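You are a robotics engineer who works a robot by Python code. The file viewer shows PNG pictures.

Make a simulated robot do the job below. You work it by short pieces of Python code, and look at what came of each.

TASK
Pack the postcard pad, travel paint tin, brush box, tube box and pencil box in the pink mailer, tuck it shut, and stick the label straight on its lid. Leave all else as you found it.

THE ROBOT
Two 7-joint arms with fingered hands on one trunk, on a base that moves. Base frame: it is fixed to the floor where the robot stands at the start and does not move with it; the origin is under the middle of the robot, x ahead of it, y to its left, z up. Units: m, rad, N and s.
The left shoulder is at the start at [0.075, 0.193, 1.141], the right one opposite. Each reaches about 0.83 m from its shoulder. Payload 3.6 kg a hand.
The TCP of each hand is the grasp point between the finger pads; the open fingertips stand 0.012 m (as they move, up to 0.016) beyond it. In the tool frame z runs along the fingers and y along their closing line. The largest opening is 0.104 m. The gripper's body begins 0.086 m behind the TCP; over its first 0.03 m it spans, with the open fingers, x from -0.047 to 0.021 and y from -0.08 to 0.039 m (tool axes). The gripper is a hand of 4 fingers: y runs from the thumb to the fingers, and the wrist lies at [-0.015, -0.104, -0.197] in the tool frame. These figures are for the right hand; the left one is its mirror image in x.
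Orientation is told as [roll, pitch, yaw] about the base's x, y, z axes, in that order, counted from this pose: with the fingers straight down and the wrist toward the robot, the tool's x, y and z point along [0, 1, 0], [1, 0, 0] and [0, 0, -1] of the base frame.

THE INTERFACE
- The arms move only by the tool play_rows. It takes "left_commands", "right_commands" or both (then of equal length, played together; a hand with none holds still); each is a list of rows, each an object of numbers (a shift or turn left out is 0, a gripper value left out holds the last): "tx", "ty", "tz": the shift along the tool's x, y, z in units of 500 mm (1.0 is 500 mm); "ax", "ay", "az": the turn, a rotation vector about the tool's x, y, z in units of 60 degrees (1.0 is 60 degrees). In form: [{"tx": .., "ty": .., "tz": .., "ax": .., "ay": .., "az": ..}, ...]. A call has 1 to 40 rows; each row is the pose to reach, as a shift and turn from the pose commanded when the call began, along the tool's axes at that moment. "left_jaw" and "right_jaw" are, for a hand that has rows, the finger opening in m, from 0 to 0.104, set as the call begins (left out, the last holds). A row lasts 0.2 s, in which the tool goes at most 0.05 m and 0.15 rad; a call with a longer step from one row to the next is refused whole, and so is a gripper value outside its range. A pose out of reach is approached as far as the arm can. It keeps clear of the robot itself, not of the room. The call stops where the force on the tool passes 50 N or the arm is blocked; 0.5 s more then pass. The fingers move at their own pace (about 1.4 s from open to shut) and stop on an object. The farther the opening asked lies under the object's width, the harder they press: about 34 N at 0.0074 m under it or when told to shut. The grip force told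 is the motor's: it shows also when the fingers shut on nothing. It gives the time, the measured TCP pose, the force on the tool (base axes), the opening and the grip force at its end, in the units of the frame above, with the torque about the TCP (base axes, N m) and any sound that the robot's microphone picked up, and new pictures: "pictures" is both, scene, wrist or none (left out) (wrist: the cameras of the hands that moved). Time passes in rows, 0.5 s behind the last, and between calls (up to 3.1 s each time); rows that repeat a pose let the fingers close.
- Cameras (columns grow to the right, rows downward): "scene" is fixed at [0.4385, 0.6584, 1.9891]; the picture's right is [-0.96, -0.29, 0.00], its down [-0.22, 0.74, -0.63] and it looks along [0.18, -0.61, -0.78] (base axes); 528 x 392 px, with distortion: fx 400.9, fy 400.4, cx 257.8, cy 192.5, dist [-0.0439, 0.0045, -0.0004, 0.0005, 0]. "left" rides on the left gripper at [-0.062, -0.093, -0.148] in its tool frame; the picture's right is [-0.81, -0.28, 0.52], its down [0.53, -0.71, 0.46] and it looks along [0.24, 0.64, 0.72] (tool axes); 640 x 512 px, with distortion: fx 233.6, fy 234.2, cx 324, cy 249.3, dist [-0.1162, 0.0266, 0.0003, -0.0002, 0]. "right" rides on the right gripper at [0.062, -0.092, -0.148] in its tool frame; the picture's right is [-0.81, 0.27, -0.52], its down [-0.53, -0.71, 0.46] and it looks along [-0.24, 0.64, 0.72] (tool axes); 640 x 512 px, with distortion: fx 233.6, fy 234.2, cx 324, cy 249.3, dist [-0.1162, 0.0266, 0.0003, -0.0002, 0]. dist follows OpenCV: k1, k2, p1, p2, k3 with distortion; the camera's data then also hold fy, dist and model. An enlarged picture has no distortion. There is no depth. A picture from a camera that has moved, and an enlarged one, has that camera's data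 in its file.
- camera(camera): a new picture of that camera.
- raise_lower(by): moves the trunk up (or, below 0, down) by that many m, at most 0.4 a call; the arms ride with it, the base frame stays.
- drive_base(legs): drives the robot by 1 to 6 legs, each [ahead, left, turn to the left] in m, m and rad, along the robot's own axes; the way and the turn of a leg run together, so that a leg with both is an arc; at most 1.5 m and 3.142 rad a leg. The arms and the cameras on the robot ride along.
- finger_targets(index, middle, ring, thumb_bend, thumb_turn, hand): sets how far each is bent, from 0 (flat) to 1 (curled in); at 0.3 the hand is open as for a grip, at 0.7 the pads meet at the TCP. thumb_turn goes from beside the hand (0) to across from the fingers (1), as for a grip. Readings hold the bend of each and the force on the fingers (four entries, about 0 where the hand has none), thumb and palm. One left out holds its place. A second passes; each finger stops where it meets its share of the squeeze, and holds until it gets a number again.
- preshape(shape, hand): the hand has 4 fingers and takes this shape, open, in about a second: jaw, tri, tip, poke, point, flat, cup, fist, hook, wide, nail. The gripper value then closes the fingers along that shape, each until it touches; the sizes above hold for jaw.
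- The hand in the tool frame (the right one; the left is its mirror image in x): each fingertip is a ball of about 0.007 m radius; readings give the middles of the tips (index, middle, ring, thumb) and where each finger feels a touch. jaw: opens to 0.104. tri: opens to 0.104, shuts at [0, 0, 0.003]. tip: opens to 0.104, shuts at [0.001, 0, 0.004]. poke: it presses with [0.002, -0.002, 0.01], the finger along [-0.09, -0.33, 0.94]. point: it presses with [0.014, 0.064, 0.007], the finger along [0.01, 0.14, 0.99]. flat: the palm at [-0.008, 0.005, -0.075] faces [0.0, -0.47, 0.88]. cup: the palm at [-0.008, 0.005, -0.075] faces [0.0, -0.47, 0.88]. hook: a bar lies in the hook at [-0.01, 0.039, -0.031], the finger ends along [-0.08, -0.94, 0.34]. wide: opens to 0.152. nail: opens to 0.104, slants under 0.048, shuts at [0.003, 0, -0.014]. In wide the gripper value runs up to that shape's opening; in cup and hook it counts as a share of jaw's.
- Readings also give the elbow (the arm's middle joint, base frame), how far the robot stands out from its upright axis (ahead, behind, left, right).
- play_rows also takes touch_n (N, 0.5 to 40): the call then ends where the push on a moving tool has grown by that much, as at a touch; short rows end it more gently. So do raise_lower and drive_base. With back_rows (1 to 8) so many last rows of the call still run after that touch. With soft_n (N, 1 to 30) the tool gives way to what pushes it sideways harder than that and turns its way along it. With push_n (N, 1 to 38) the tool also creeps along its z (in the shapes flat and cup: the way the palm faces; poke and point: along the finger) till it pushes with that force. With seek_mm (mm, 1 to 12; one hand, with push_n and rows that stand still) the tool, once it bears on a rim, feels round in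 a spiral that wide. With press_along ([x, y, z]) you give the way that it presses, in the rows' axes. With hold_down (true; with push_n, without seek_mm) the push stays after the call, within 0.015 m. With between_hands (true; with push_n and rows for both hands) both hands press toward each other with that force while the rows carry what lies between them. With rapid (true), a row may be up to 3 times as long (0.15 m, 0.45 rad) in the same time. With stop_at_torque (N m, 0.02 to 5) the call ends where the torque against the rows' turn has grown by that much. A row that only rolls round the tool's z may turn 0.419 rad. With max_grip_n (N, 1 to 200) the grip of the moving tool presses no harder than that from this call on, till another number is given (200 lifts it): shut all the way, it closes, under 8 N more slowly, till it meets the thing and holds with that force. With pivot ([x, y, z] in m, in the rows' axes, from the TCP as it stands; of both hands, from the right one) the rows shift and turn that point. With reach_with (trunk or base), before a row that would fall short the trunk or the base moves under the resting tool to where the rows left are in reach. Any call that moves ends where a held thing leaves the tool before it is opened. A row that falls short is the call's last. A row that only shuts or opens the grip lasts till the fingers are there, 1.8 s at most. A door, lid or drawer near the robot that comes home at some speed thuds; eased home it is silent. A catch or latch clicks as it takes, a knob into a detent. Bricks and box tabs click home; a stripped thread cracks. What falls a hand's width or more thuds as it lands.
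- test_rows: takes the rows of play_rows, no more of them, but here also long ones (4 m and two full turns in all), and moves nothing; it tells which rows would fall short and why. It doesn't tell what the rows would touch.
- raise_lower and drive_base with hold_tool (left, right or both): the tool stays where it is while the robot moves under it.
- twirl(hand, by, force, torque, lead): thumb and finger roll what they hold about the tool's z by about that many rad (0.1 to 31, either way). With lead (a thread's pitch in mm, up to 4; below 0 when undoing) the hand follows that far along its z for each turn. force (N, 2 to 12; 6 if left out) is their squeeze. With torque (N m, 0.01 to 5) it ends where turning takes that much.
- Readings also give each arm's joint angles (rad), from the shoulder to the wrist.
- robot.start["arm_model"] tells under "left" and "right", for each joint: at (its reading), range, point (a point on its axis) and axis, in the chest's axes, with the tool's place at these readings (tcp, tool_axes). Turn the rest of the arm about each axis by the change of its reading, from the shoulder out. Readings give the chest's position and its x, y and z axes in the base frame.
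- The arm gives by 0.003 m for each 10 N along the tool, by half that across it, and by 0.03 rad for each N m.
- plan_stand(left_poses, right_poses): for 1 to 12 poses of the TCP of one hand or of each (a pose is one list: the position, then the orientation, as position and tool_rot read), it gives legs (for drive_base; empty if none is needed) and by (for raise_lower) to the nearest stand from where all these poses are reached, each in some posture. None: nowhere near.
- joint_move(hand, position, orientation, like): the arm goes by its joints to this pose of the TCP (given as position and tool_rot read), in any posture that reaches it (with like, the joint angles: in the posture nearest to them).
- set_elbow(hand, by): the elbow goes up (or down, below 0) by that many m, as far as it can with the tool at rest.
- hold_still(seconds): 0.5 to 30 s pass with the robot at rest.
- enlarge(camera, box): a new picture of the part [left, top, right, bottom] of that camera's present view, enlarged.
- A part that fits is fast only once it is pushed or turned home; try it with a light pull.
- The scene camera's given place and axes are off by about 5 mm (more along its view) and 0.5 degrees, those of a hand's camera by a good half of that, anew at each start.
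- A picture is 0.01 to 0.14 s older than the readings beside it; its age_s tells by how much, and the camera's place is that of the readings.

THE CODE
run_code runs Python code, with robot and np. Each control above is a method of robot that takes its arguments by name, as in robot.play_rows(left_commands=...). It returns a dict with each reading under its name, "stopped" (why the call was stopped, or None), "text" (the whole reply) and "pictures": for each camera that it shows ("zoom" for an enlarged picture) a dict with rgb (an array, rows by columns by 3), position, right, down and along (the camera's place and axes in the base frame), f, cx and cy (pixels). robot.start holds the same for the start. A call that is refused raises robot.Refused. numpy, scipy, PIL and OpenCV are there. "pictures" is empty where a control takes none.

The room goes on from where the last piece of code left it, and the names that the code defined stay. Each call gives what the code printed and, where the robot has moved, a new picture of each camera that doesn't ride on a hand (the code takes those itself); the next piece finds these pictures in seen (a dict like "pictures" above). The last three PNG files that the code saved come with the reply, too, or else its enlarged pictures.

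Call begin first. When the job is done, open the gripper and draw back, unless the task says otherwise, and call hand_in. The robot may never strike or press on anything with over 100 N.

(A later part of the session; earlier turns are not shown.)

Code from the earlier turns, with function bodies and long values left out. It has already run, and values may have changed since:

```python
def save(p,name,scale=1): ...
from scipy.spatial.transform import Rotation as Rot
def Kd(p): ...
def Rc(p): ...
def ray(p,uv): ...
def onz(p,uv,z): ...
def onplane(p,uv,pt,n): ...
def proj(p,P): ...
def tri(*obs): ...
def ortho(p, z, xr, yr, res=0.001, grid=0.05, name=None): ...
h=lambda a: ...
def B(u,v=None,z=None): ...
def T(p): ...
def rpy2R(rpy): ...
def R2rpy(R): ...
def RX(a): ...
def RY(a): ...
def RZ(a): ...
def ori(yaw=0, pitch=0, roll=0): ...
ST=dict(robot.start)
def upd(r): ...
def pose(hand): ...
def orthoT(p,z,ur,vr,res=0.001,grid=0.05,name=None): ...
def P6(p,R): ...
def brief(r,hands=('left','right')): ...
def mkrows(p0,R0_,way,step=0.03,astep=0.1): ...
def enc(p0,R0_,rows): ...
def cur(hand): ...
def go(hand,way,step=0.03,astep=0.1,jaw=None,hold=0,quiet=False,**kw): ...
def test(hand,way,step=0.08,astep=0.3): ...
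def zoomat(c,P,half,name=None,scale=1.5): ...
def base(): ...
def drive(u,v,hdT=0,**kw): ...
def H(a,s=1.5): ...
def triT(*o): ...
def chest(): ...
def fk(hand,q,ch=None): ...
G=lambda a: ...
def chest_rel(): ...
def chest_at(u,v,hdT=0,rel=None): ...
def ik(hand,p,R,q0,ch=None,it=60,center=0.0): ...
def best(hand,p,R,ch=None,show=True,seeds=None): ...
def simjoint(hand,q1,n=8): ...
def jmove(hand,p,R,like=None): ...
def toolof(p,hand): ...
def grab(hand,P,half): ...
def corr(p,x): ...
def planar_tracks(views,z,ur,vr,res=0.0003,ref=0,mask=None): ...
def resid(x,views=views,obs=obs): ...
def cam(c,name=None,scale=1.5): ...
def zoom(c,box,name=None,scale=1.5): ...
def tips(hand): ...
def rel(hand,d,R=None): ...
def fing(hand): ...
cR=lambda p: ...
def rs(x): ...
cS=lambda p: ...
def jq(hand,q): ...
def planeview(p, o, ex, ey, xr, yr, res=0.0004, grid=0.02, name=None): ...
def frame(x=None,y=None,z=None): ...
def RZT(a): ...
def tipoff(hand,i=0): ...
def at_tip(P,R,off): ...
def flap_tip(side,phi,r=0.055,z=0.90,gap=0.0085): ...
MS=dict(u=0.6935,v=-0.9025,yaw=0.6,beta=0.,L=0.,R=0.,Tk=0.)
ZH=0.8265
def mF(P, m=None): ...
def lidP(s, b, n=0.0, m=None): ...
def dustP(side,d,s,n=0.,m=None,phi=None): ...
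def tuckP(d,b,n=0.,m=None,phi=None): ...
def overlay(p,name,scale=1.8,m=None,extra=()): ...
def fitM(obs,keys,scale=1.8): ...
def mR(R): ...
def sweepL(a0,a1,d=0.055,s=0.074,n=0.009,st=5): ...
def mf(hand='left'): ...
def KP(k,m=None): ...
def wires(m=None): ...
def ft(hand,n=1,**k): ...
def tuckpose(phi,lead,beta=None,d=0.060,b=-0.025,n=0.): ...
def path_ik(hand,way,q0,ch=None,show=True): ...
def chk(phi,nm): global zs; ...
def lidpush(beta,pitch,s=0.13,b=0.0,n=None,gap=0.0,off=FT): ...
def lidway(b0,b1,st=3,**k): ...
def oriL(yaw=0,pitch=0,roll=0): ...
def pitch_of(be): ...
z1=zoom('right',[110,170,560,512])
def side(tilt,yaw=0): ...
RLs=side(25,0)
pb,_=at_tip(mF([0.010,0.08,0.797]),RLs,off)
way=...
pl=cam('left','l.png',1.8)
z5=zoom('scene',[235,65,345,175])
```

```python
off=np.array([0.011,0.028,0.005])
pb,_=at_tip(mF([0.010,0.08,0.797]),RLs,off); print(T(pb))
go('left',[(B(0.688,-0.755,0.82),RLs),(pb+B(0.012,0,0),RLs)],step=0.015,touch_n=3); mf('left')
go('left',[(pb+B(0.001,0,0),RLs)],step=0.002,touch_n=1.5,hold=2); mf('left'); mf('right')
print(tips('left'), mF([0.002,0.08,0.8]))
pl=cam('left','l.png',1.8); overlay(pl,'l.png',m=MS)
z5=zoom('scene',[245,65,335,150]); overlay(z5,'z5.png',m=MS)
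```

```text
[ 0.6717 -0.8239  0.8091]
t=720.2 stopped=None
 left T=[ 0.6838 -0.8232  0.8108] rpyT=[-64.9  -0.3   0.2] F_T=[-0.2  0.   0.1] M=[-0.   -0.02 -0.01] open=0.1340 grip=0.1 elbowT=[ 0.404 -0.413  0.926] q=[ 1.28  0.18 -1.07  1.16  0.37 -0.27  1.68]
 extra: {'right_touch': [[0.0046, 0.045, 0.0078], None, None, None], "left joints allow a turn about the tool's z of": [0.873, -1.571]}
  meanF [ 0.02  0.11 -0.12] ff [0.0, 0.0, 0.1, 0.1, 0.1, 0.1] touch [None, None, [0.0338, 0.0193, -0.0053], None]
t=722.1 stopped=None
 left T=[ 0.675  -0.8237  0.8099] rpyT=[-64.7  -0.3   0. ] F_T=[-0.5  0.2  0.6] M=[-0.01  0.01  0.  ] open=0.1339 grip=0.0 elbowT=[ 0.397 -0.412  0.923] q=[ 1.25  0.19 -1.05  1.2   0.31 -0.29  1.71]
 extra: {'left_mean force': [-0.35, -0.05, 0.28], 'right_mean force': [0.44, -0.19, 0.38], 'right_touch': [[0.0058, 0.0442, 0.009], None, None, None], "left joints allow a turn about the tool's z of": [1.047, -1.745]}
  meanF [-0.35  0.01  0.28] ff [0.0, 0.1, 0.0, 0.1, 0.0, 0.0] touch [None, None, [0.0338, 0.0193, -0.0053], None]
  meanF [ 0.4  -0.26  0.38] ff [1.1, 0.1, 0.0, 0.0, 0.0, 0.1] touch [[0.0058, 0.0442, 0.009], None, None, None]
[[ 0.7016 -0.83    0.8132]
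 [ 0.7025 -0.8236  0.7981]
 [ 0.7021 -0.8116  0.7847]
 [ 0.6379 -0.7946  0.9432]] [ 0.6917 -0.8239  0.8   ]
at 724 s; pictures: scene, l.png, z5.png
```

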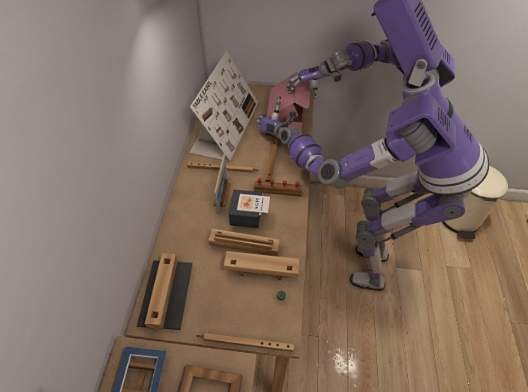

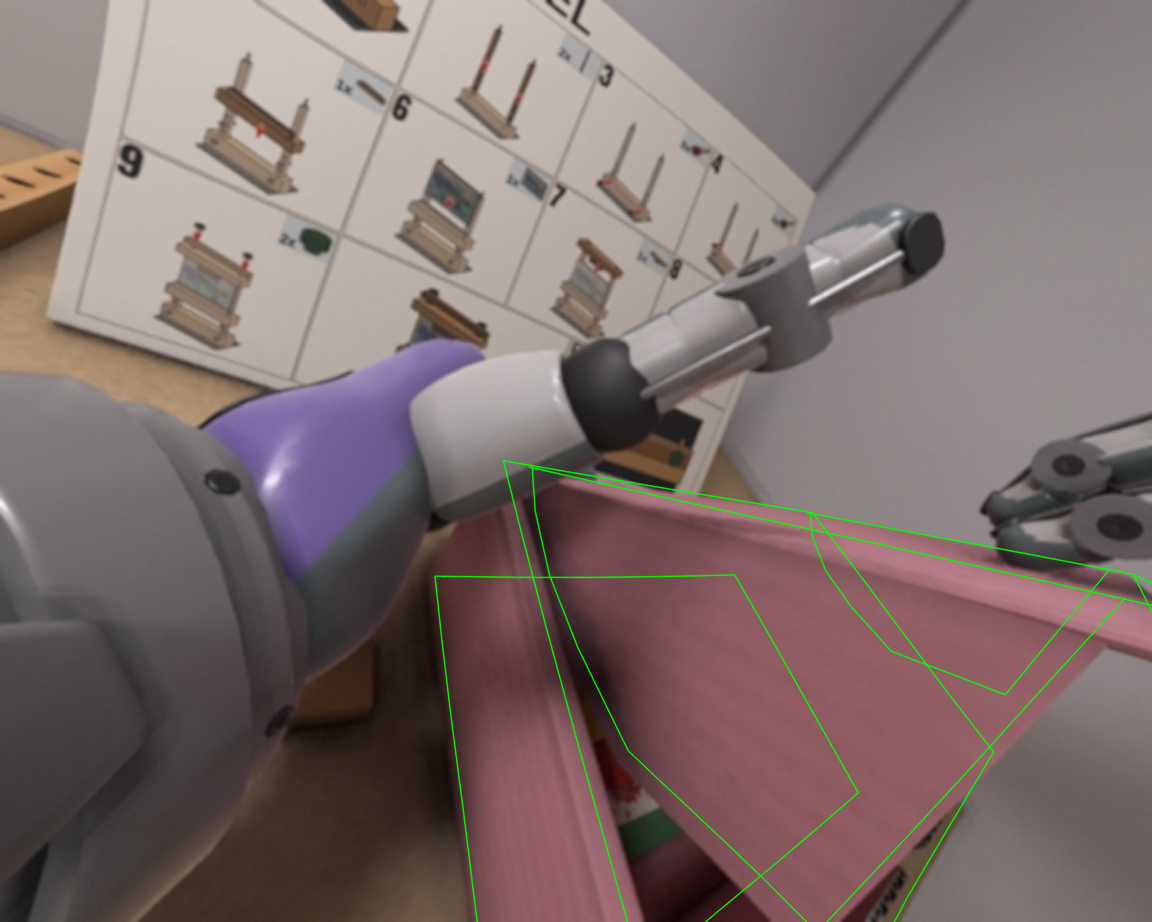

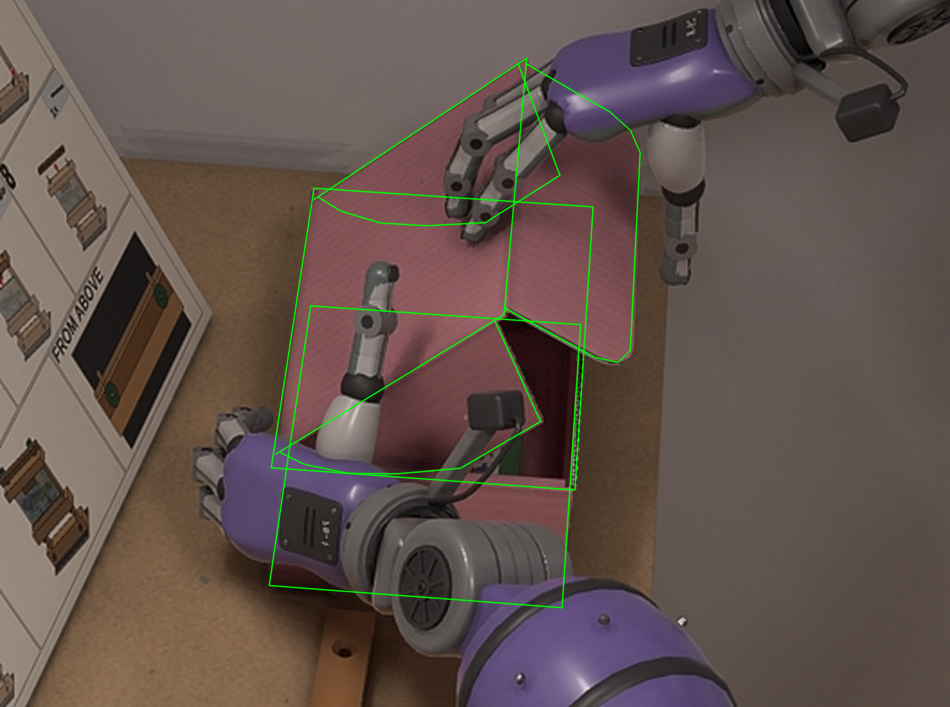

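```python
go('left',rel('left',(-0.003,0,0)),step=0.001,touch_n=1.0,hold=2,quiet=True); mf('left'); print(tips('left')[1])
def ball2(P):
    h=mF([0,0,ZH]); y=np.radians(MS['yaw']); d=np.array(P)-h
    return np.array([d[0]*np.cos(y)+d[1]*np.sin(y),d[2]]), -d[0]*np.sin(y)+d[1]*np.cos(y)
def state():
    t=tips('right'); (i,bi),(th,bt)=ball2(t[0]),ball2(t[3])
    r=np.hypot(*i); be=np.degrees(np.arctan2(-i[0],i[1])+np.arcsin(0.008/r))
    C=0.155*np.array([-np.sin(np.radians(be)),np.cos(np.radians(be))]); d=th-C; rr=np.hypot(*d)
    ph=np.degrees(np.arctan2(-d[0],d[1])%(2*np.pi)+np.arcsin(0.0085/rr))-be
    print(' index',np.round(i,4),'b %.3f s %.4f beta %.1f | thumb'%(bi,np.sqrt(r*r-0.008**2),be),np.round(th,4),'d %.4f phi %.1f'%(np.sqrt(rr*rr-0.0085**2),ph),'| D %.4f'%np.hypot(*(i-th)),ST['right_fingertips'][0],ST['right_fingertips'][3],ST['right_bend'])
    return be,ph
state()
offI=np.array(ST['right_fingertips'][0])
pc,Rc=cur('right'); PI=T(pc+Rc@offI)
way=[at_tip(PI,oriL(MS['yaw'],p),offI) for p in (-11,-8,-5,-3)]
path_ik('right',way+[at_tip(PI,oriL(MS['yaw'],p),offI) for p in (-20,-35)],np.array(ST['right_joint angles']))
go('right',way,step=0.005,astep=0.04,hold=2,touch_n=4); mf('right'); state()
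```

```text
meanF [-0.11  0.21 -0.05] ff [0.0, 0.0, 0.0, 0.0, 0.0, 0.0] touch [None, None, [0.0338, 0.0193, -0.0053], None]
[ 0.7003 -0.8244  0.7989]
 index [-0.0984  0.093 ] b 0.036 s 0.1351 beta 50.0 | thumb [-0.2028  0.0738] d 0.0875 phi 62.7 | D 0.1062 [0.0056, 0.0476, 0.0053] [0.0002, -0.0585, 0.0008] [0.38, 0.3, 0.3, 0.35, 0.97]
  T [ 0.545 -0.878  0.916] e 0.000 m 0.29 [ 1.22  1.09 -0.76  2.22  0.7  -1.17  0.81] elbow [ 0.182 -1.072  1.035] wrist [ 0.405 -0.896  1.09 ]
  T [ 0.545 -0.879  0.918] e 0.000 m 0.32 [ 1.27  1.07 -0.76  2.2   0.77 -1.23  0.77] elbow [ 0.192 -1.07   1.036] wrist [ 0.414 -0.896  1.099]
  T [ 0.545 -0.879  0.921] e 0.000 m 0.35 [ 1.31  1.04 -0.77  2.16  0.83 -1.29  0.74] elbow [ 0.202 -1.067  1.037] wrist [ 0.424 -0.896  1.108]
  T [ 0.545 -0.879  0.923] e 0.000 m 0.37 [ 1.34  1.03 -0.78  2.14  0.86 -1.33  0.72] elbow [ 0.209 -1.065  1.038] wrist [ 0.431 -0.895  1.114]
  T [ 0.546 -0.878  0.908] e 0.000 m 0.23 [ 1.07  1.15 -0.74  2.28  0.46 -1.    0.93] elbow [ 0.156 -1.076  1.031] wrist [ 0.381 -0.896  1.058]
  T [ 0.551 -0.878  0.897] e 0.000 m 0.23 [ 0.78  1.15 -0.66  2.28 -0.07 -0.77  1.21] elbow [ 0.121 -1.071  1.01 ] wrist [ 0.352 -0.897  0.998]
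t=729.3 stopped=None
 right T=[ 0.5449 -0.8773  0.9224] rpyT=[-0.1 -3.   1.3] F_T=[0.1 0.5 0.7] M=[ 0.01 -0.04 -0.03] open=0.0946 grip=0.0 elbowT=[ 0.208 -1.064  1.039] q=[ 1.34  1.03 -0.77  2.14  0.86 -1.33  0.72]
 extra: {'left_mean force': [0.38, 0.06, -0.23], 'right_mean force': [1.0, -0.02, 0.39], 'right_touch': [[0.0063, 0.0449, 0.0097], None, None, None], "right joints allow a turn about the tool's z of": [2.094, -3.491]}
  meanF [ 0.98 -0.19  0.39] ff [0.7, 0.0, 0.1, 0.0, 0.0, 0.0] touch [[0.0063, 0.0449, 0.0097], None, None, None]
 index [-0.0966  0.0931] b 0.035 s 0.1340 beta 49.5 | thumb [-0.2041  0.0921] d 0.0863 phi 51.9 | D 0.1075 [0.0055, 0.0489, 0.0053] [0.0002, -0.0585, 0.0008] [0.37, 0.3, 0.3, 0.35, 0.97]
at 729 s; pictures: scene
```

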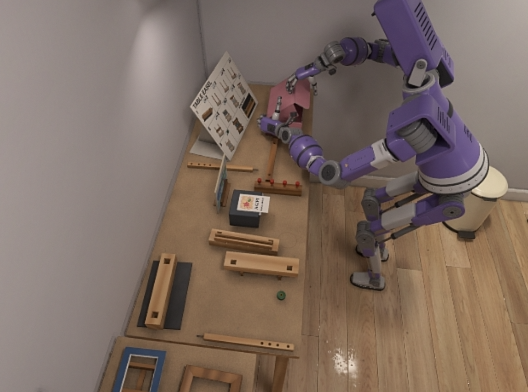

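```python
ft('right',1,thumb_bend=0.5); state()
ft('right',1,thumb_bend=0.6); state()
ft('right',1,thumb_bend=0.64); state(); mf('right')
z1=zoom('right',[110,170,560,512]); overlay(z1,'z1.png',m=MS)
z5=zoom('scene',[260,65,325,125]); overlay(z5,'z5.png',m=MS)
```

```text
{'thumb_bend': 0.5} [[0.005, 0.044, 0.007], [-0.012, 0.059, 0.004], [-0.028, 0.061, -0.0], [0.004, -0.034, 0.003]] [0.39, 0.3, 0.3, 0.48, 0.97]
 index [-0.101   0.0913] b 0.035 s 0.1359 beta 51.3 | thumb [-0.1796  0.0914] d 0.0584 phi 52.4 | D 0.0786 [0.0051, 0.0441, 0.0072] [0.0039, -0.0344, 0.0028] [0.39, 0.3, 0.3, 0.48, 0.97]
{'thumb_bend': 0.6} [[0.005, 0.044, 0.007], [-0.012, 0.059, 0.004], [-0.028, 0.061, -0.0], [0.005, -0.022, 0.003]] [0.39, 0.3, 0.3, 0.48, 0.98]
 index [-0.101   0.0913] b 0.035 s 0.1359 beta 51.3 | thumb [-0.167  0.092] d 0.0456 phi 55.4 | D 0.0660 [0.0051, 0.0441, 0.0072] [0.005, -0.0218, 0.0029] [0.39, 0.3, 0.3, 0.48, 0.98]
{'thumb_bend': 0.64} [[0.005, 0.044, 0.007], [-0.012, 0.059, 0.004], [-0.028, 0.061, -0.0], [0.006, -0.017, 0.003]] [0.39, 0.3, 0.3, 0.47, 0.98]
 index [-0.101   0.0913] b 0.035 s 0.1359 beta 51.3 | thumb [-0.1625  0.0918] d 0.0411 phi 57.6 | D 0.0615 [0.0051, 0.0441, 0.0072] [0.0058, -0.0173, 0.0034] [0.39, 0.3, 0.3, 0.47, 0.98]
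  meanF [ 1.36 -0.03  0.39] ff [1.1, 0.1, 0.0, 0.0, 0.0, 0.1] touch [[0.0048, 0.0409, 0.0111], None, None, None]
Traceback (most recent call last):
  File "code137", line 4, in <module>
    z1=zoom('right',[110,170,560,512]); overlay(z1,'z1.png',m=MS)
  File "code24", line 10, in zoom
    q=corr(p,CAL[c]) if c in CAL else p; q['raw']={k:v for k,v in p.items() if k!='rgb'}; return q
      ~~~~^^^^^^^^^^
  File "code23", line 3, in corr
    q=dict(p); R=Rc(p); R2=R@Rot.from_rotvec(x[3:6]).as_matrix()
                 ~~^^^
TypeError: 'numpy.ndarray' object is not callable
at 734 s; pictures: scene, 632_zoom.png
```

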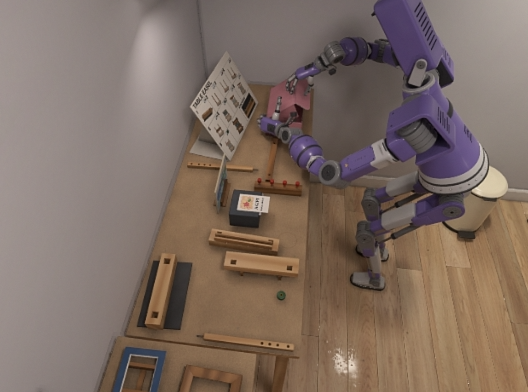

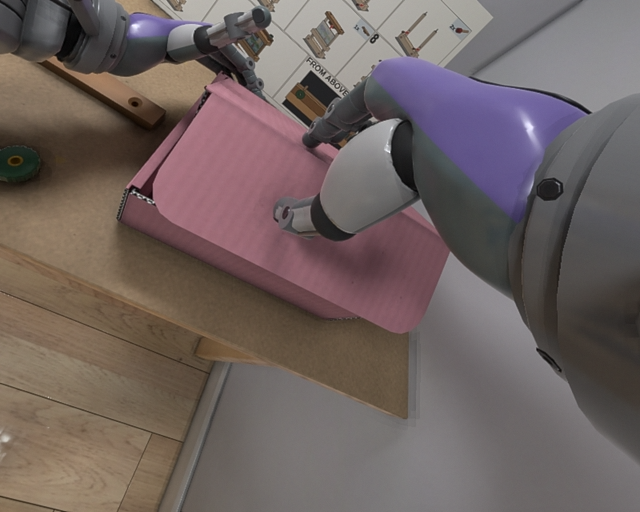

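```python
def Rc(p): return np.array([p['right'],p['down'],p['along']],float).T
MS['beta']=51
z1=zoom('right',[110,170,560,512]); overlay(z1,'z1.png',m=MS)
z5=zoom('scene',[260,65,325,125]); overlay(z5,'z5.png',m=MS)
```

```text
at 734 s; pictures: z1.png, z5.png
```

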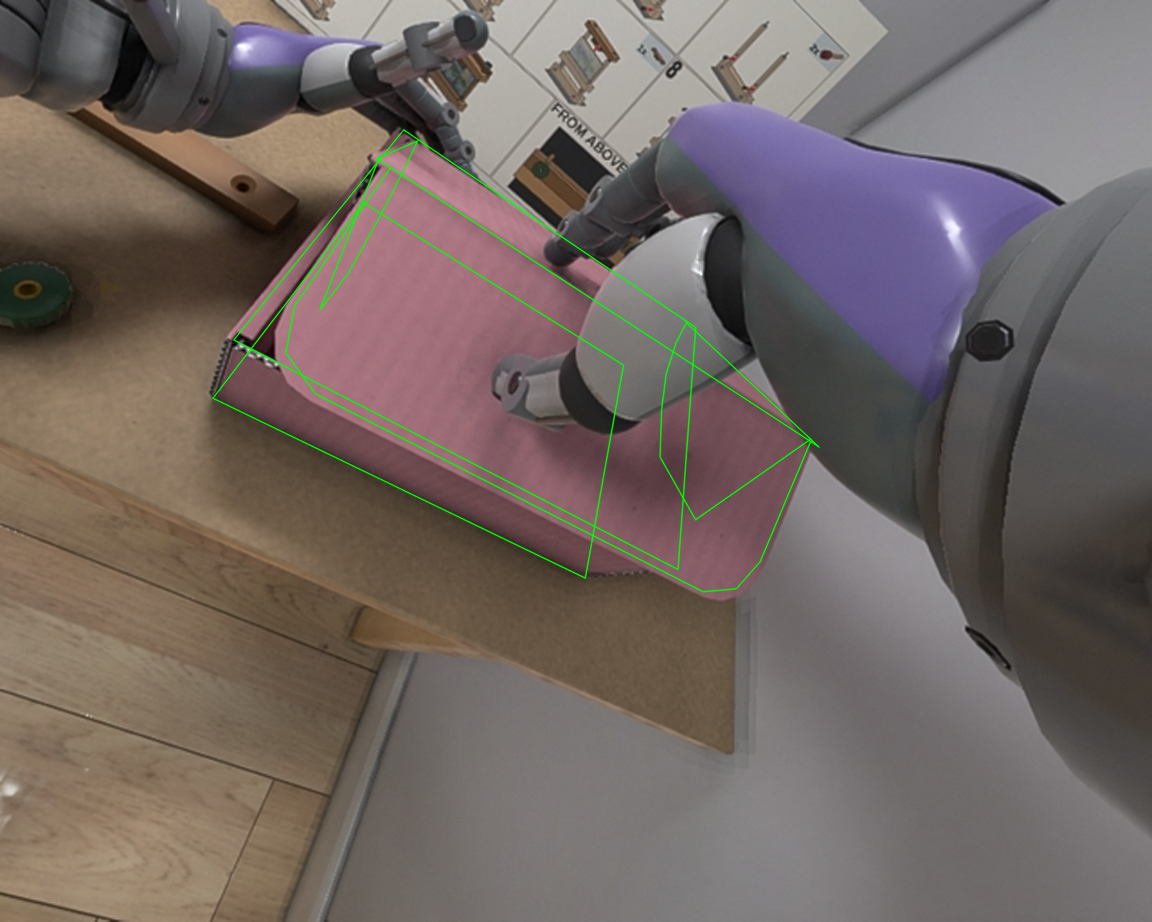

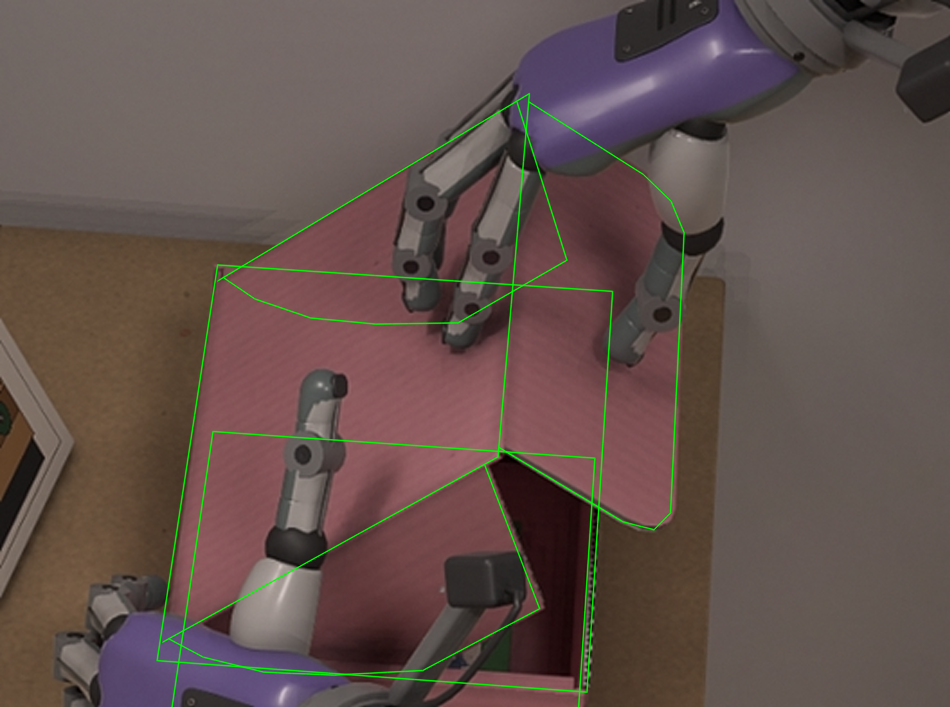

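```python
def solve_pitch(PI,offI,offT,phi_t,be):
    from scipy.optimize import brentq
    C=0.155*np.array([-np.sin(np.radians(be)),np.cos(np.radians(be))])
    def f(p):
        pp,RR_=at_tip(PI,oriL(MS['yaw'],p),offI); th,_=ball2(T(pp+RR_@offT)); d=th-C
        return np.degrees(np.arctan2(-d[0],d[1])%(2*np.pi)+np.arcsin(0.0085/np.hypot(*d)))-be-phi_t
    return brentq(f,5,-60)
offI=np.array(ST['right_fingertips'][0]); offT=np.array(ST['right_fingertips'][3])
p_,R_=cur('right'); PI=T(p_+R_@offI)
print([round(solve_pitch(PI,offI,offT,ph,51.3),1) for ph in (71,92,100,108)])
p92=solve_pitch(PI,offI,offT,92,51.3)
go('right',[at_tip(PI,oriL(MS['yaw'],p),offI) for p in np.linspace(-3,p92,13)[1:]],step=0.005,astep=0.04,hold=3,touch_n=6); mf('right'); mf('left'); be,ph=state()
MS.update({'beta':be,'Tk':ph})
z1=zoom('right',[110,170,560,512]); overlay(z1,'z1.png',m=MS)
z5=zoom('scene',[260,65,325,125]); overlay(z5,'z5.png',m=MS)
```

```text
[-12.9, -29.9, -37.1, -44.6]
t=737.4 stopped=None
 right T=[ 0.5468 -0.8787  0.9013] rpyT=[  0.1 -29.9   1.2] F_T=[-0.  -0.1  1.5] M=[0.   0.07 0.  ] open=0.0426 grip=1.3 elbowT=[ 0.131 -1.075  1.023] q=[ 0.89  1.18 -0.7   2.3   0.13 -0.84  1.12]
 extra: {'left_mean force': [0.36, 0.23, 0.46], 'right_mean force': [-1.46, -0.44, 1.31], 'right_touch': [None, None, None, [0.0014, -0.0178, 0.0125]], "right joints allow a turn about the tool's z of": [2.094, -0.524]}
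  meanF [-1.51 -0.19  1.31] ff [0.0, 0.0, 0.0, 0.0, 2.1, 0.0] touch [None, None, None, [0.0014, -0.0178, 0.0125]]
  meanF [0.39 0.17 0.46] ff [0.1, 0.1, 0.1, 0.1, 0.1, 0.1] touch [None, None, [0.0338, 0.0193, -0.0053], None]
 index [-0.1049  0.0895] b 0.033 s 0.1376 beta 52.9 | thumb [-0.1558  0.0643] d 0.0427 phi 90.7 | D 0.0568 [0.0049, 0.0411, 0.0067] [0.0065, -0.0156, 0.0032] [0.41, 0.3, 0.3, 0.49, 0.98]
at 737 s; pictures: scene, z1.png, z5.png
```

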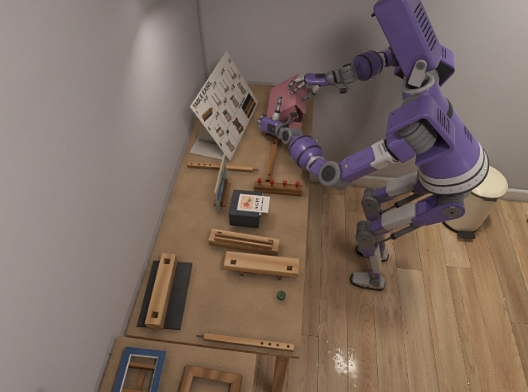

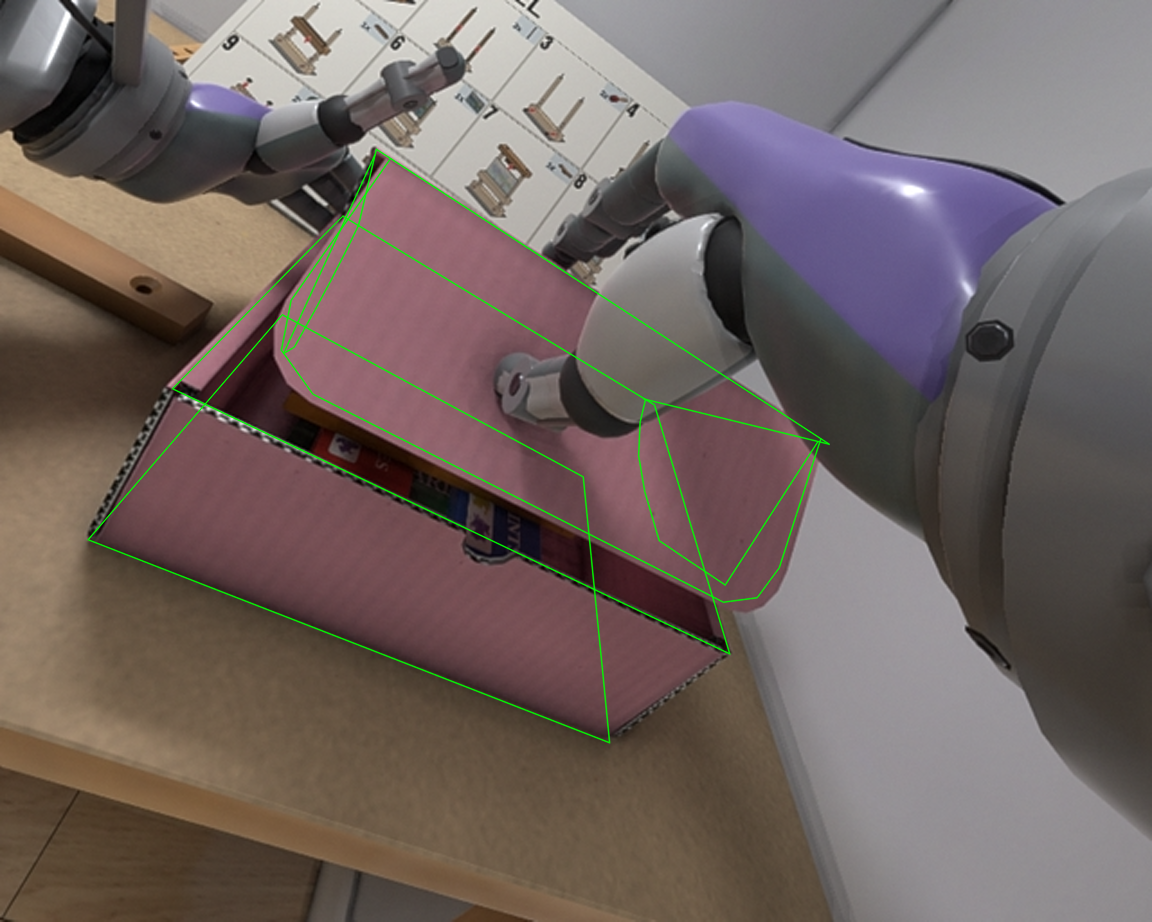

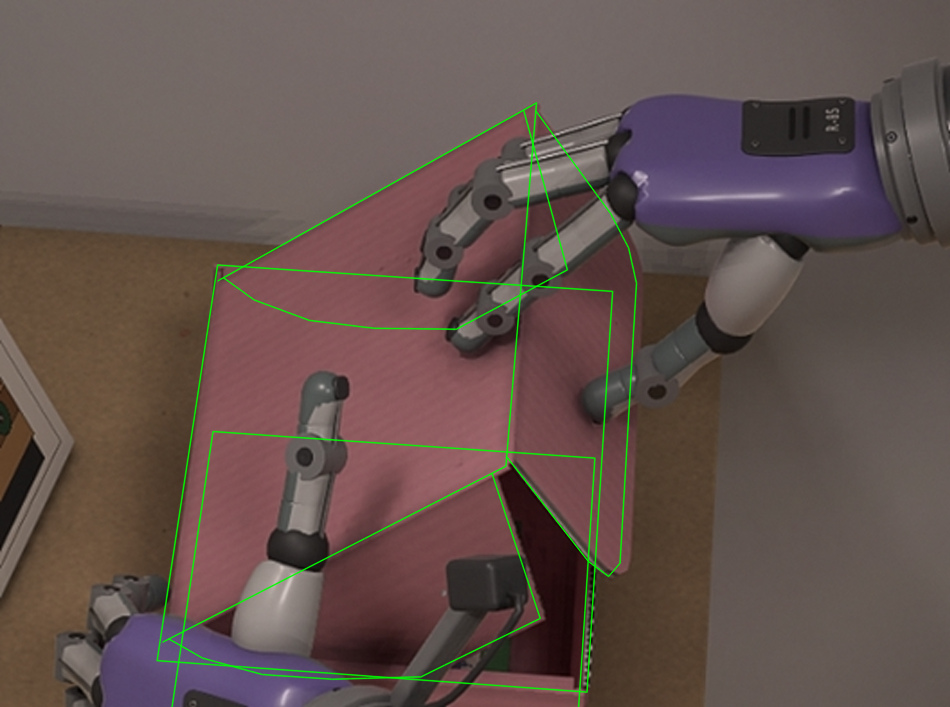

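```python
from scipy.optimize import brentq
def wedge(be,ph,d,offI,offT,b,rT=0.011,rI=0.0085):
    B_,F_=np.radians(be),np.radians(be+ph)
    C=0.155*np.array([-np.sin(B_),np.cos(B_)])
    th=C+d*np.array([-np.sin(F_),np.cos(F_)])+rT*np.array([np.cos(F_),np.sin(F_)])
    PT=mF([th[0],b,ZH+th[1]])
    def f(p):
        pp,RR_=at_tip(PT,oriL(MS['yaw'],p),offT); i,_=ball2(T(pp+RR_@offI))
        return i@np.array([np.cos(B_),np.sin(B_)])-rI
    p=brentq(f,0,-75)
    return at_tip(PT,oriL(MS['yaw'],p),offT),p
offI=np.array(ST['right_fingertips'][0]); offT=np.array(ST['right_fingertips'][3])
p_,R_=cur('right'); th,bt=ball2(T(p_+R_@offT)); print(th,bt)
for be,ph in [(53,87),(53,97),(53,107),(58,108),(63,107),(66,105)]:
    w,p=wedge(be,ph,0.0425,offI,offT,bt); print(be,ph,round(p,1),T(w[0]),end=' '); path_ik('right',[w],np.array(ST['right_joint angles']))
print(T(p_))
go('right',[wedge(53,ph,0.0425,offI,offT,bt)[0] for ph in np.arange(89,107.1,2)],step=0.005,astep=0.04,hold=3,touch_n=6); mf('right'); mf('left'); be,ph=state()
MS.update({'beta':53,'Tk':107})
z1=zoom('right',[110,170,560,512]); overlay(z1,'z1.png',m=MS)
z5=zoom('scene',[260,65,325,125]); overlay(z5,'z5.png',m=MS)
```

```text
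[-0.1548  0.0649] 0.03448975355669748
53 87 -29.0 [ 0.5432 -0.8785  0.9047]   T [ 0.543 -0.879  0.905] e 0.000 m 0.20 [ 0.91  1.19 -0.7   2.32  0.16 -0.86  1.11] elbow [ 0.13  -1.077  1.028] wrist [ 0.357 -0.897  1.027]
53 97 -32.8 [ 0.5474 -0.8785  0.8996]   T [ 0.547 -0.878  0.9  ] e 0.000 m 0.21 [ 0.83  1.17 -0.67  2.3   0.01 -0.8   1.18] elbow [ 0.124 -1.073  1.018] wrist [ 0.353 -0.897  1.009]
53 107 -33.7 [ 0.5531 -0.8784  0.8949]   T [ 0.553 -0.878  0.895] e 0.000 m 0.24 [ 0.82  1.14 -0.68  2.27 -0.02 -0.78  1.18] elbow [ 0.125 -1.07   1.011] wrist [ 0.357 -0.897  1.001]
58 108 -38.6 [ 0.5484 -0.8784  0.8823]   T [ 0.548 -0.878  0.882] e 0.000 m 0.26 [ 0.68  1.12 -0.63  2.25 -0.27 -0.71  1.32] elbow [ 0.109 -1.064  0.997] wrist [ 0.344 -0.897  0.971]
63 107 -43.7 [ 0.5433 -0.8785  0.87  ]   T [ 0.543 -0.879  0.87 ] e 0.000 m 0.30 [ 0.54  1.06 -0.55  2.22 -0.53 -0.63  1.45] elbow [ 0.09  -1.052  0.978] wrist [ 0.332 -0.897  0.94 ]
66 105 -46.8 [ 0.5398 -0.8786  0.8629]   T [ 0.54  -0.879  0.863] e 0.000 m 0.33 [ 0.45  1.01 -0.5   2.19 -0.7  -0.58  1.54] elbow [ 0.077 -1.042  0.964] wrist [ 0.325 -0.897  0.922]
[ 0.5477 -0.8785  0.9019]
t=740.2 stopped=None
 right T=[ 0.5533 -0.8786  0.895 ] rpyT=[  0.1 -33.7   1.1] F_T=[-1.9  0.5  1.9] M=[ 0.01  0.05 -0.01] open=0.0429 grip=1.1 elbowT=[ 0.125 -1.069  1.011] q=[ 0.82  1.14 -0.67  2.28 -0.02 -0.78  1.18]
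 extra: {'left_mean force': [0.34, -0.15, 0.19], 'right_mean force': [-2.5, -0.44, 1.73], 'right_touch': [None, None, None, [0.002, -0.0174, 0.011]], "right joints allow a turn about the tool's z of": [2.269, -0.524]}
  meanF [-2.54 -0.01  1.73] ff [0.0, 0.0, 0.1, 0.0, 2.8, 0.1] touch [None, None, None, [0.002, -0.0174, 0.011]]
  meanF [ 0.31 -0.21  0.19] ff [0.2, 0.0, 0.0, 0.1, 0.1, 0.0] touch [None, None, [0.0338, 0.0193, -0.0053], None]
 index [-0.0994  0.0858] b 0.033 s 0.1311 beta 52.7 | thumb [-0.1495  0.0569] d 0.0446 phi 102.8 | D 0.0578 [0.0049, 0.0411, 0.0067] [0.0064, -0.0166, 0.0029] [0.41, 0.3, 0.3, 0.49, 0.98]
at 740 s; pictures: scene, z1.png, z5.png
```

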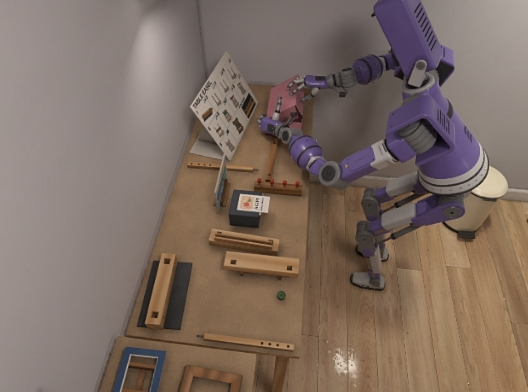

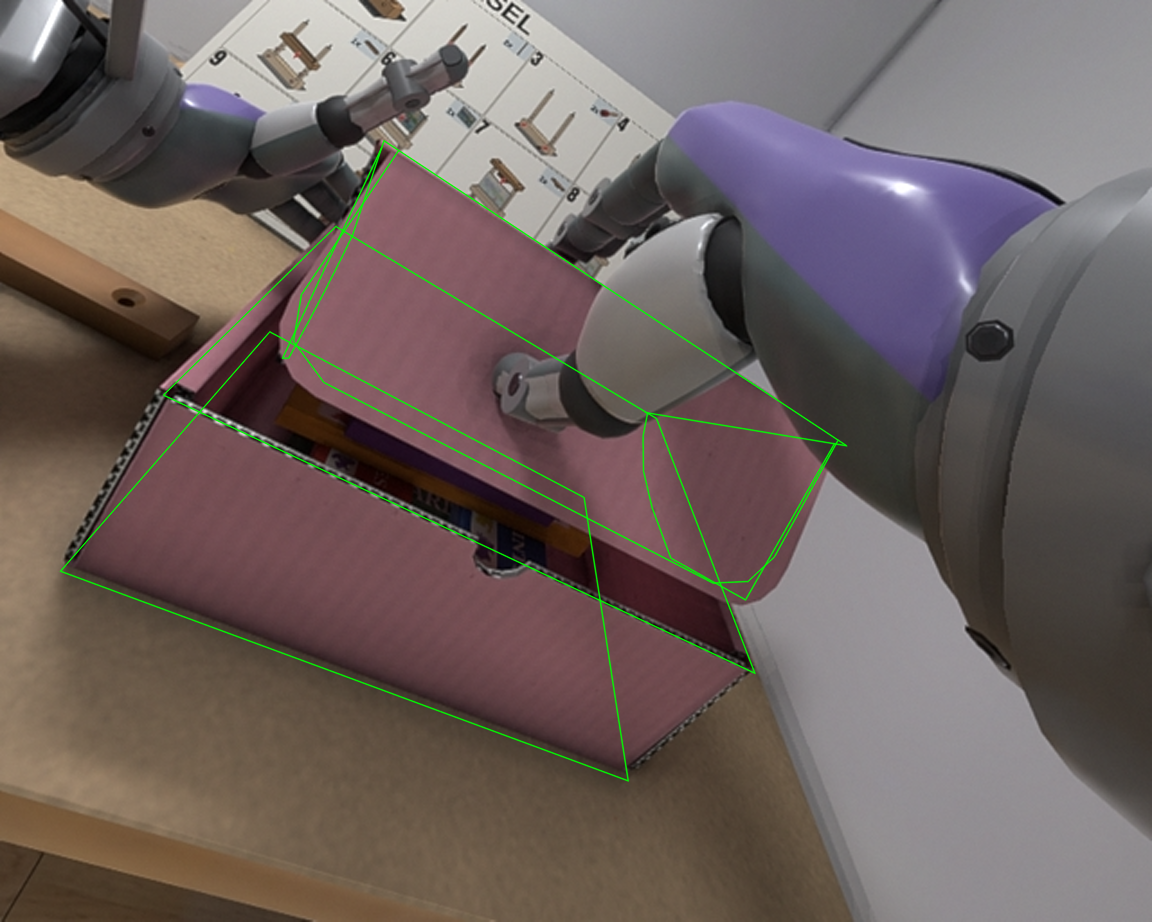

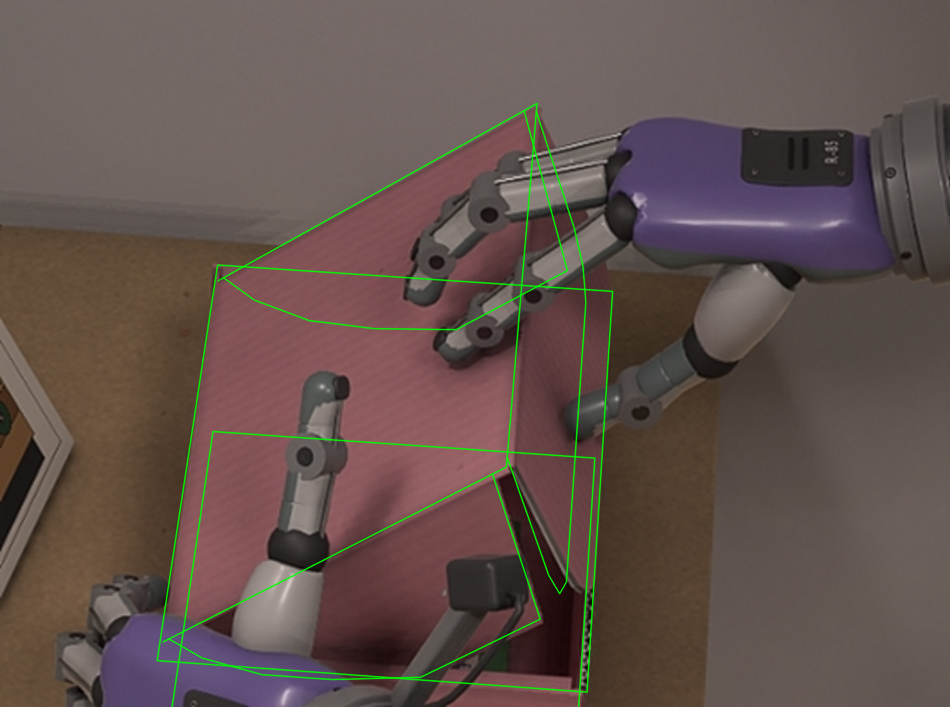

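```python
obs=[(z1,'TR',(730,603)),(z1,'TL',(320,399)),(z1,'FRt',(754,670)),(z1,'FLt',(162,390)),(z1,'lidL',(381,141)),(z5,'lidL',(511,463)),(z5,'L1',(543,620))]
fitM(obs,['u','v','yaw','beta','Tk'])
def tipinfo():
    t,_=ball2(tuckP(0.077,0)); print(' tip a %.4f z %.4f radius %.4f'%(t[0],t[1],np.hypot(*t)))
tipinfo()
z5b=zoom('scene',[285,95,312,125]); overlay(z5b,'z5.png',m=MS)
go('right',rel('right',(0.0055,0,-0.002)),step=0.0015,hold=3,touch_n=6); mf('right'); mf('left'); state()
MS['Tk']+=7
z1=zoom('right',[110,170,560,512]); overlay(z1,'z1.png',m=MS)
z6=zoom('scene',[285,95,312,125]); overlay(z6,'z6.png',m=MS)
```

```text
{'u': 0.691, 'v': -0.9031, 'yaw': 1.4269, 'beta': 53.2496, 'L': 98.6866, 'R': 87.8011, 'Tk': 97.6494} res mm [0.5 1.2 0.3 2.1 0.5 1.8 0.4]
 tip a -0.1616 z 0.0255 radius 0.1636
t=741.8 stopped=None
 right T=[ 0.5578 -0.8772  0.8929] rpyT=[  0.1 -33.6   1.2] F_T=[-2.6 -0.5  2.5] M=[-0.02  0.07  0.  ] open=0.0432 grip=1.6 elbowT=[ 0.128 -1.07   1.008] q=[ 0.83  1.13 -0.68  2.26 -0.01 -0.78  1.17]
 extra: {'left_mean force': [0.9, 0.11, 0.23], 'left_touch': [[-0.007, 0.0208, 0.004], None, None, None], 'right_mean force': [-2.74, -0.37, 1.78], 'right_touch': [None, None, None, [0.0031, -0.0162, 0.0104]], "right joints allow a turn about the tool's z of": [2.269, -0.698]}
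  meanF [-2.76  0.1   1.78] ff [0.0, 0.0, 0.0, 0.1, 3.3, 0.1] touch [None, None, None, [0.0031, -0.0162, 0.0104]]
  meanF [ 0.91 -0.04  0.23] ff [0.4, 0.3, 0.0, 0.0, 0.0, 0.1] touch [[-0.007, 0.0208, 0.004], None, None, None]
 index [-0.0946  0.0836] b 0.034 s 0.1260 beta 52.2 | thumb [-0.1447  0.0548] d 0.0452 phi 109.5 | D 0.0578 [0.0049, 0.0411, 0.0067] [0.0064, -0.0166, 0.0029] [0.41, 0.3, 0.3, 0.49, 0.98]
at 742 s; pictures: scene, z5.png, z1.png, z6.png
```

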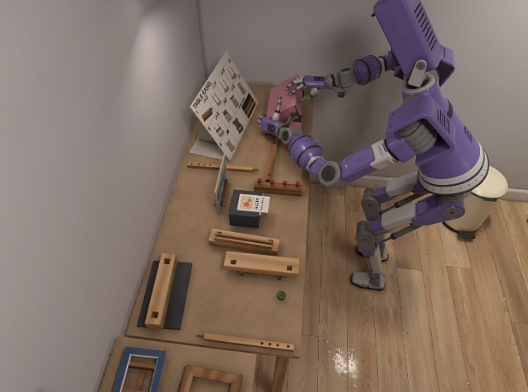

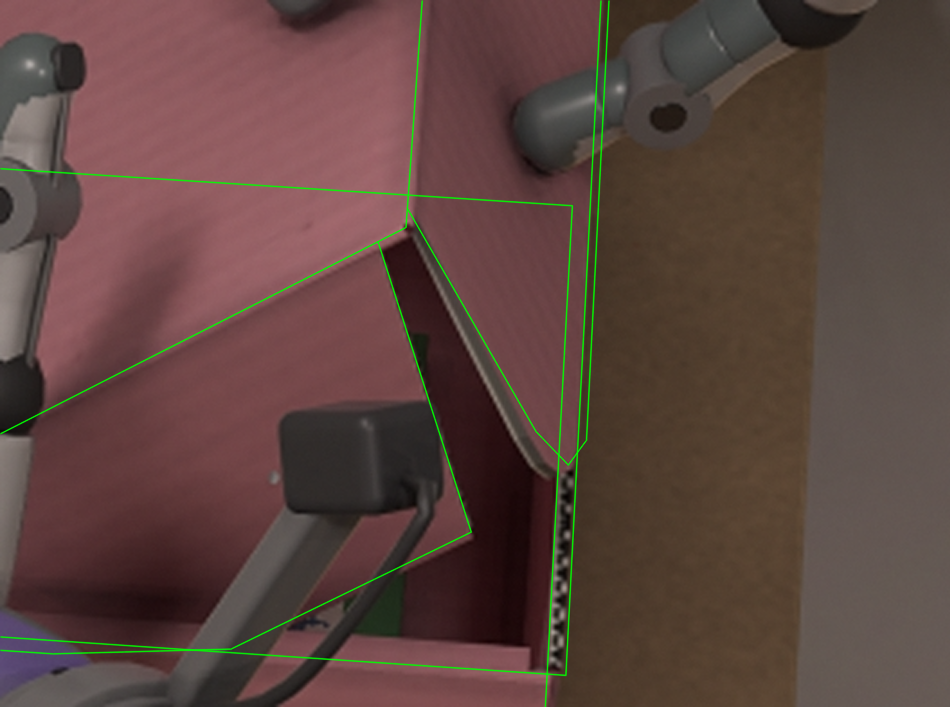

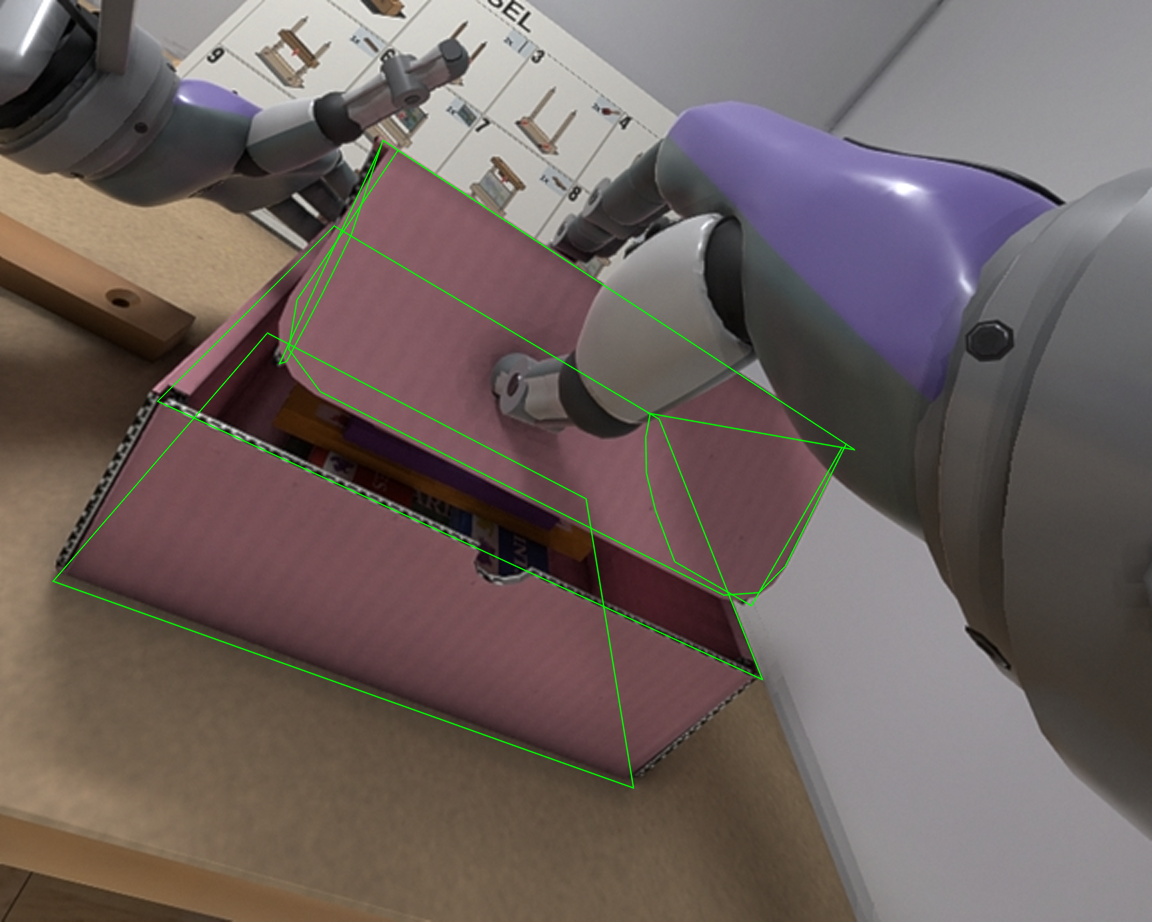

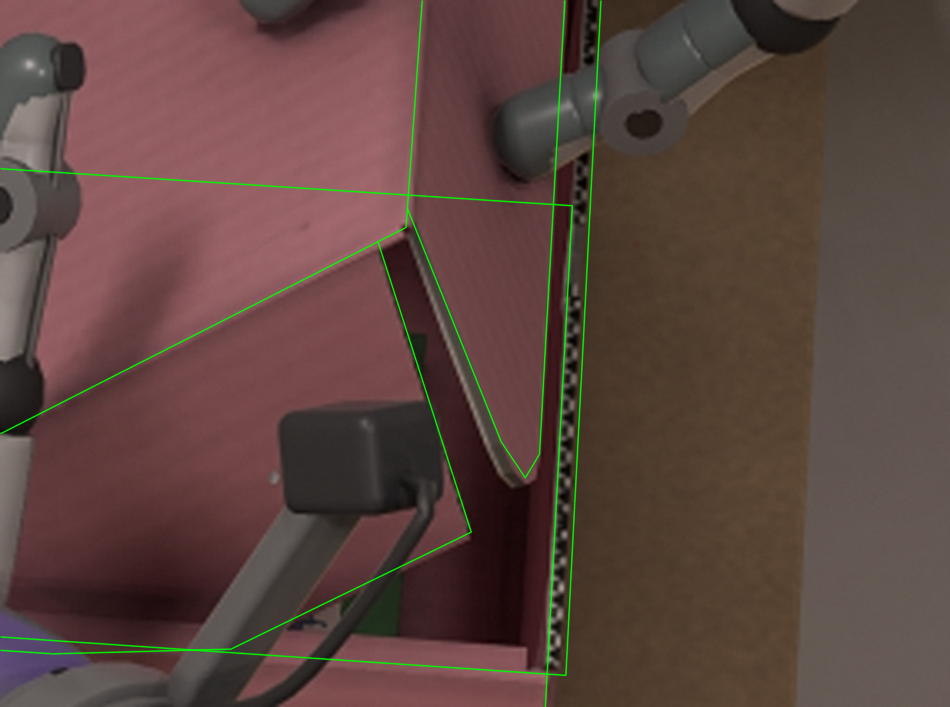

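```python
def about_hinge(p,R,dbe):
    y=np.radians(MS['yaw']); ax=B(np.sin(y),-np.cos(y),0)  # +dbe closes
    Q=Rot.from_rotvec(ax*np.radians(dbe)).as_matrix(); h=B(*mF([0,0,ZH]))
    return (h+Q@(p-h),Q@R)
go('right',rel('right',(0.002,0,-0.0007)),step=0.001,hold=1,touch_n=6,quiet=True)
p_,R_=cur('right'); w=[about_hinge(p_,R_,d) for d in np.arange(1,9.1,1)]
print(T(p_),T(w[-1][0]))
go('right',w,step=0.004,astep=0.03,hold=3,touch_n=3); mf('right'); mf('left'); state()
MS['Tk']=107; MS['beta']=62.2; MS['u']=0.692; tipinfo()
z1=zoom('right',[110,170,560,512]); overlay(z1,'z1.png',m=MS)
z6=zoom('scene',[285,95,312,125],'z6.png',1.8)
```

```text
[ 0.5606 -0.8784  0.8922] [ 0.552  -0.8786  0.8711]
t=745.5 stopped=None
 right T=[ 0.5513 -0.8774  0.8708] rpyT=[ -0.1 -42.7   1.2] F_T=[-1.9  0.3  1.6] M=[-0.02  0.03  0.01] open=0.0425 grip=1.3 elbowT=[ 0.095 -1.049  0.972] q=[ 0.56  1.03 -0.53  2.21 -0.44 -0.62  1.36]
 extra: {'left_mean force': [1.15, 0.04, 0.03], 'left_touch': [[-0.0075, 0.0214, 0.0038], None, None, None], 'right_mean force': [-2.03, 0.16, 1.46], 'right_touch': [None, None, None, [0.0053, -0.0141, 0.0096]], "right joints allow a turn about the tool's z of": [2.618, -0.873]}
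  meanF [-1.97  0.5   1.46] ff [0.0, 0.1, 0.0, 0.1, 2.7, 0.1] touch [None, None, None, [0.0053, -0.0141, 0.0096]]
  meanF [ 1.14 -0.15  0.03] ff [0.4, 0.4, 0.0, 0.0, 0.0, 0.0] touch [[-0.0075, 0.0214, 0.0038], None, None, None]
 index [-0.1042  0.0672] b 0.034 s 0.1238 beta 60.9 | thumb [-0.1485  0.0313] d 0.0453 phi 113.3 | D 0.0570 [0.0049, 0.0411, 0.0067] [0.0074, -0.0158, 0.0031] [0.41, 0.3, 0.3, 0.5, 0.97]
 tip a -0.1515 z -0.0033 radius 0.1516
at 746 s; pictures: scene, z1.png, z6.png
```

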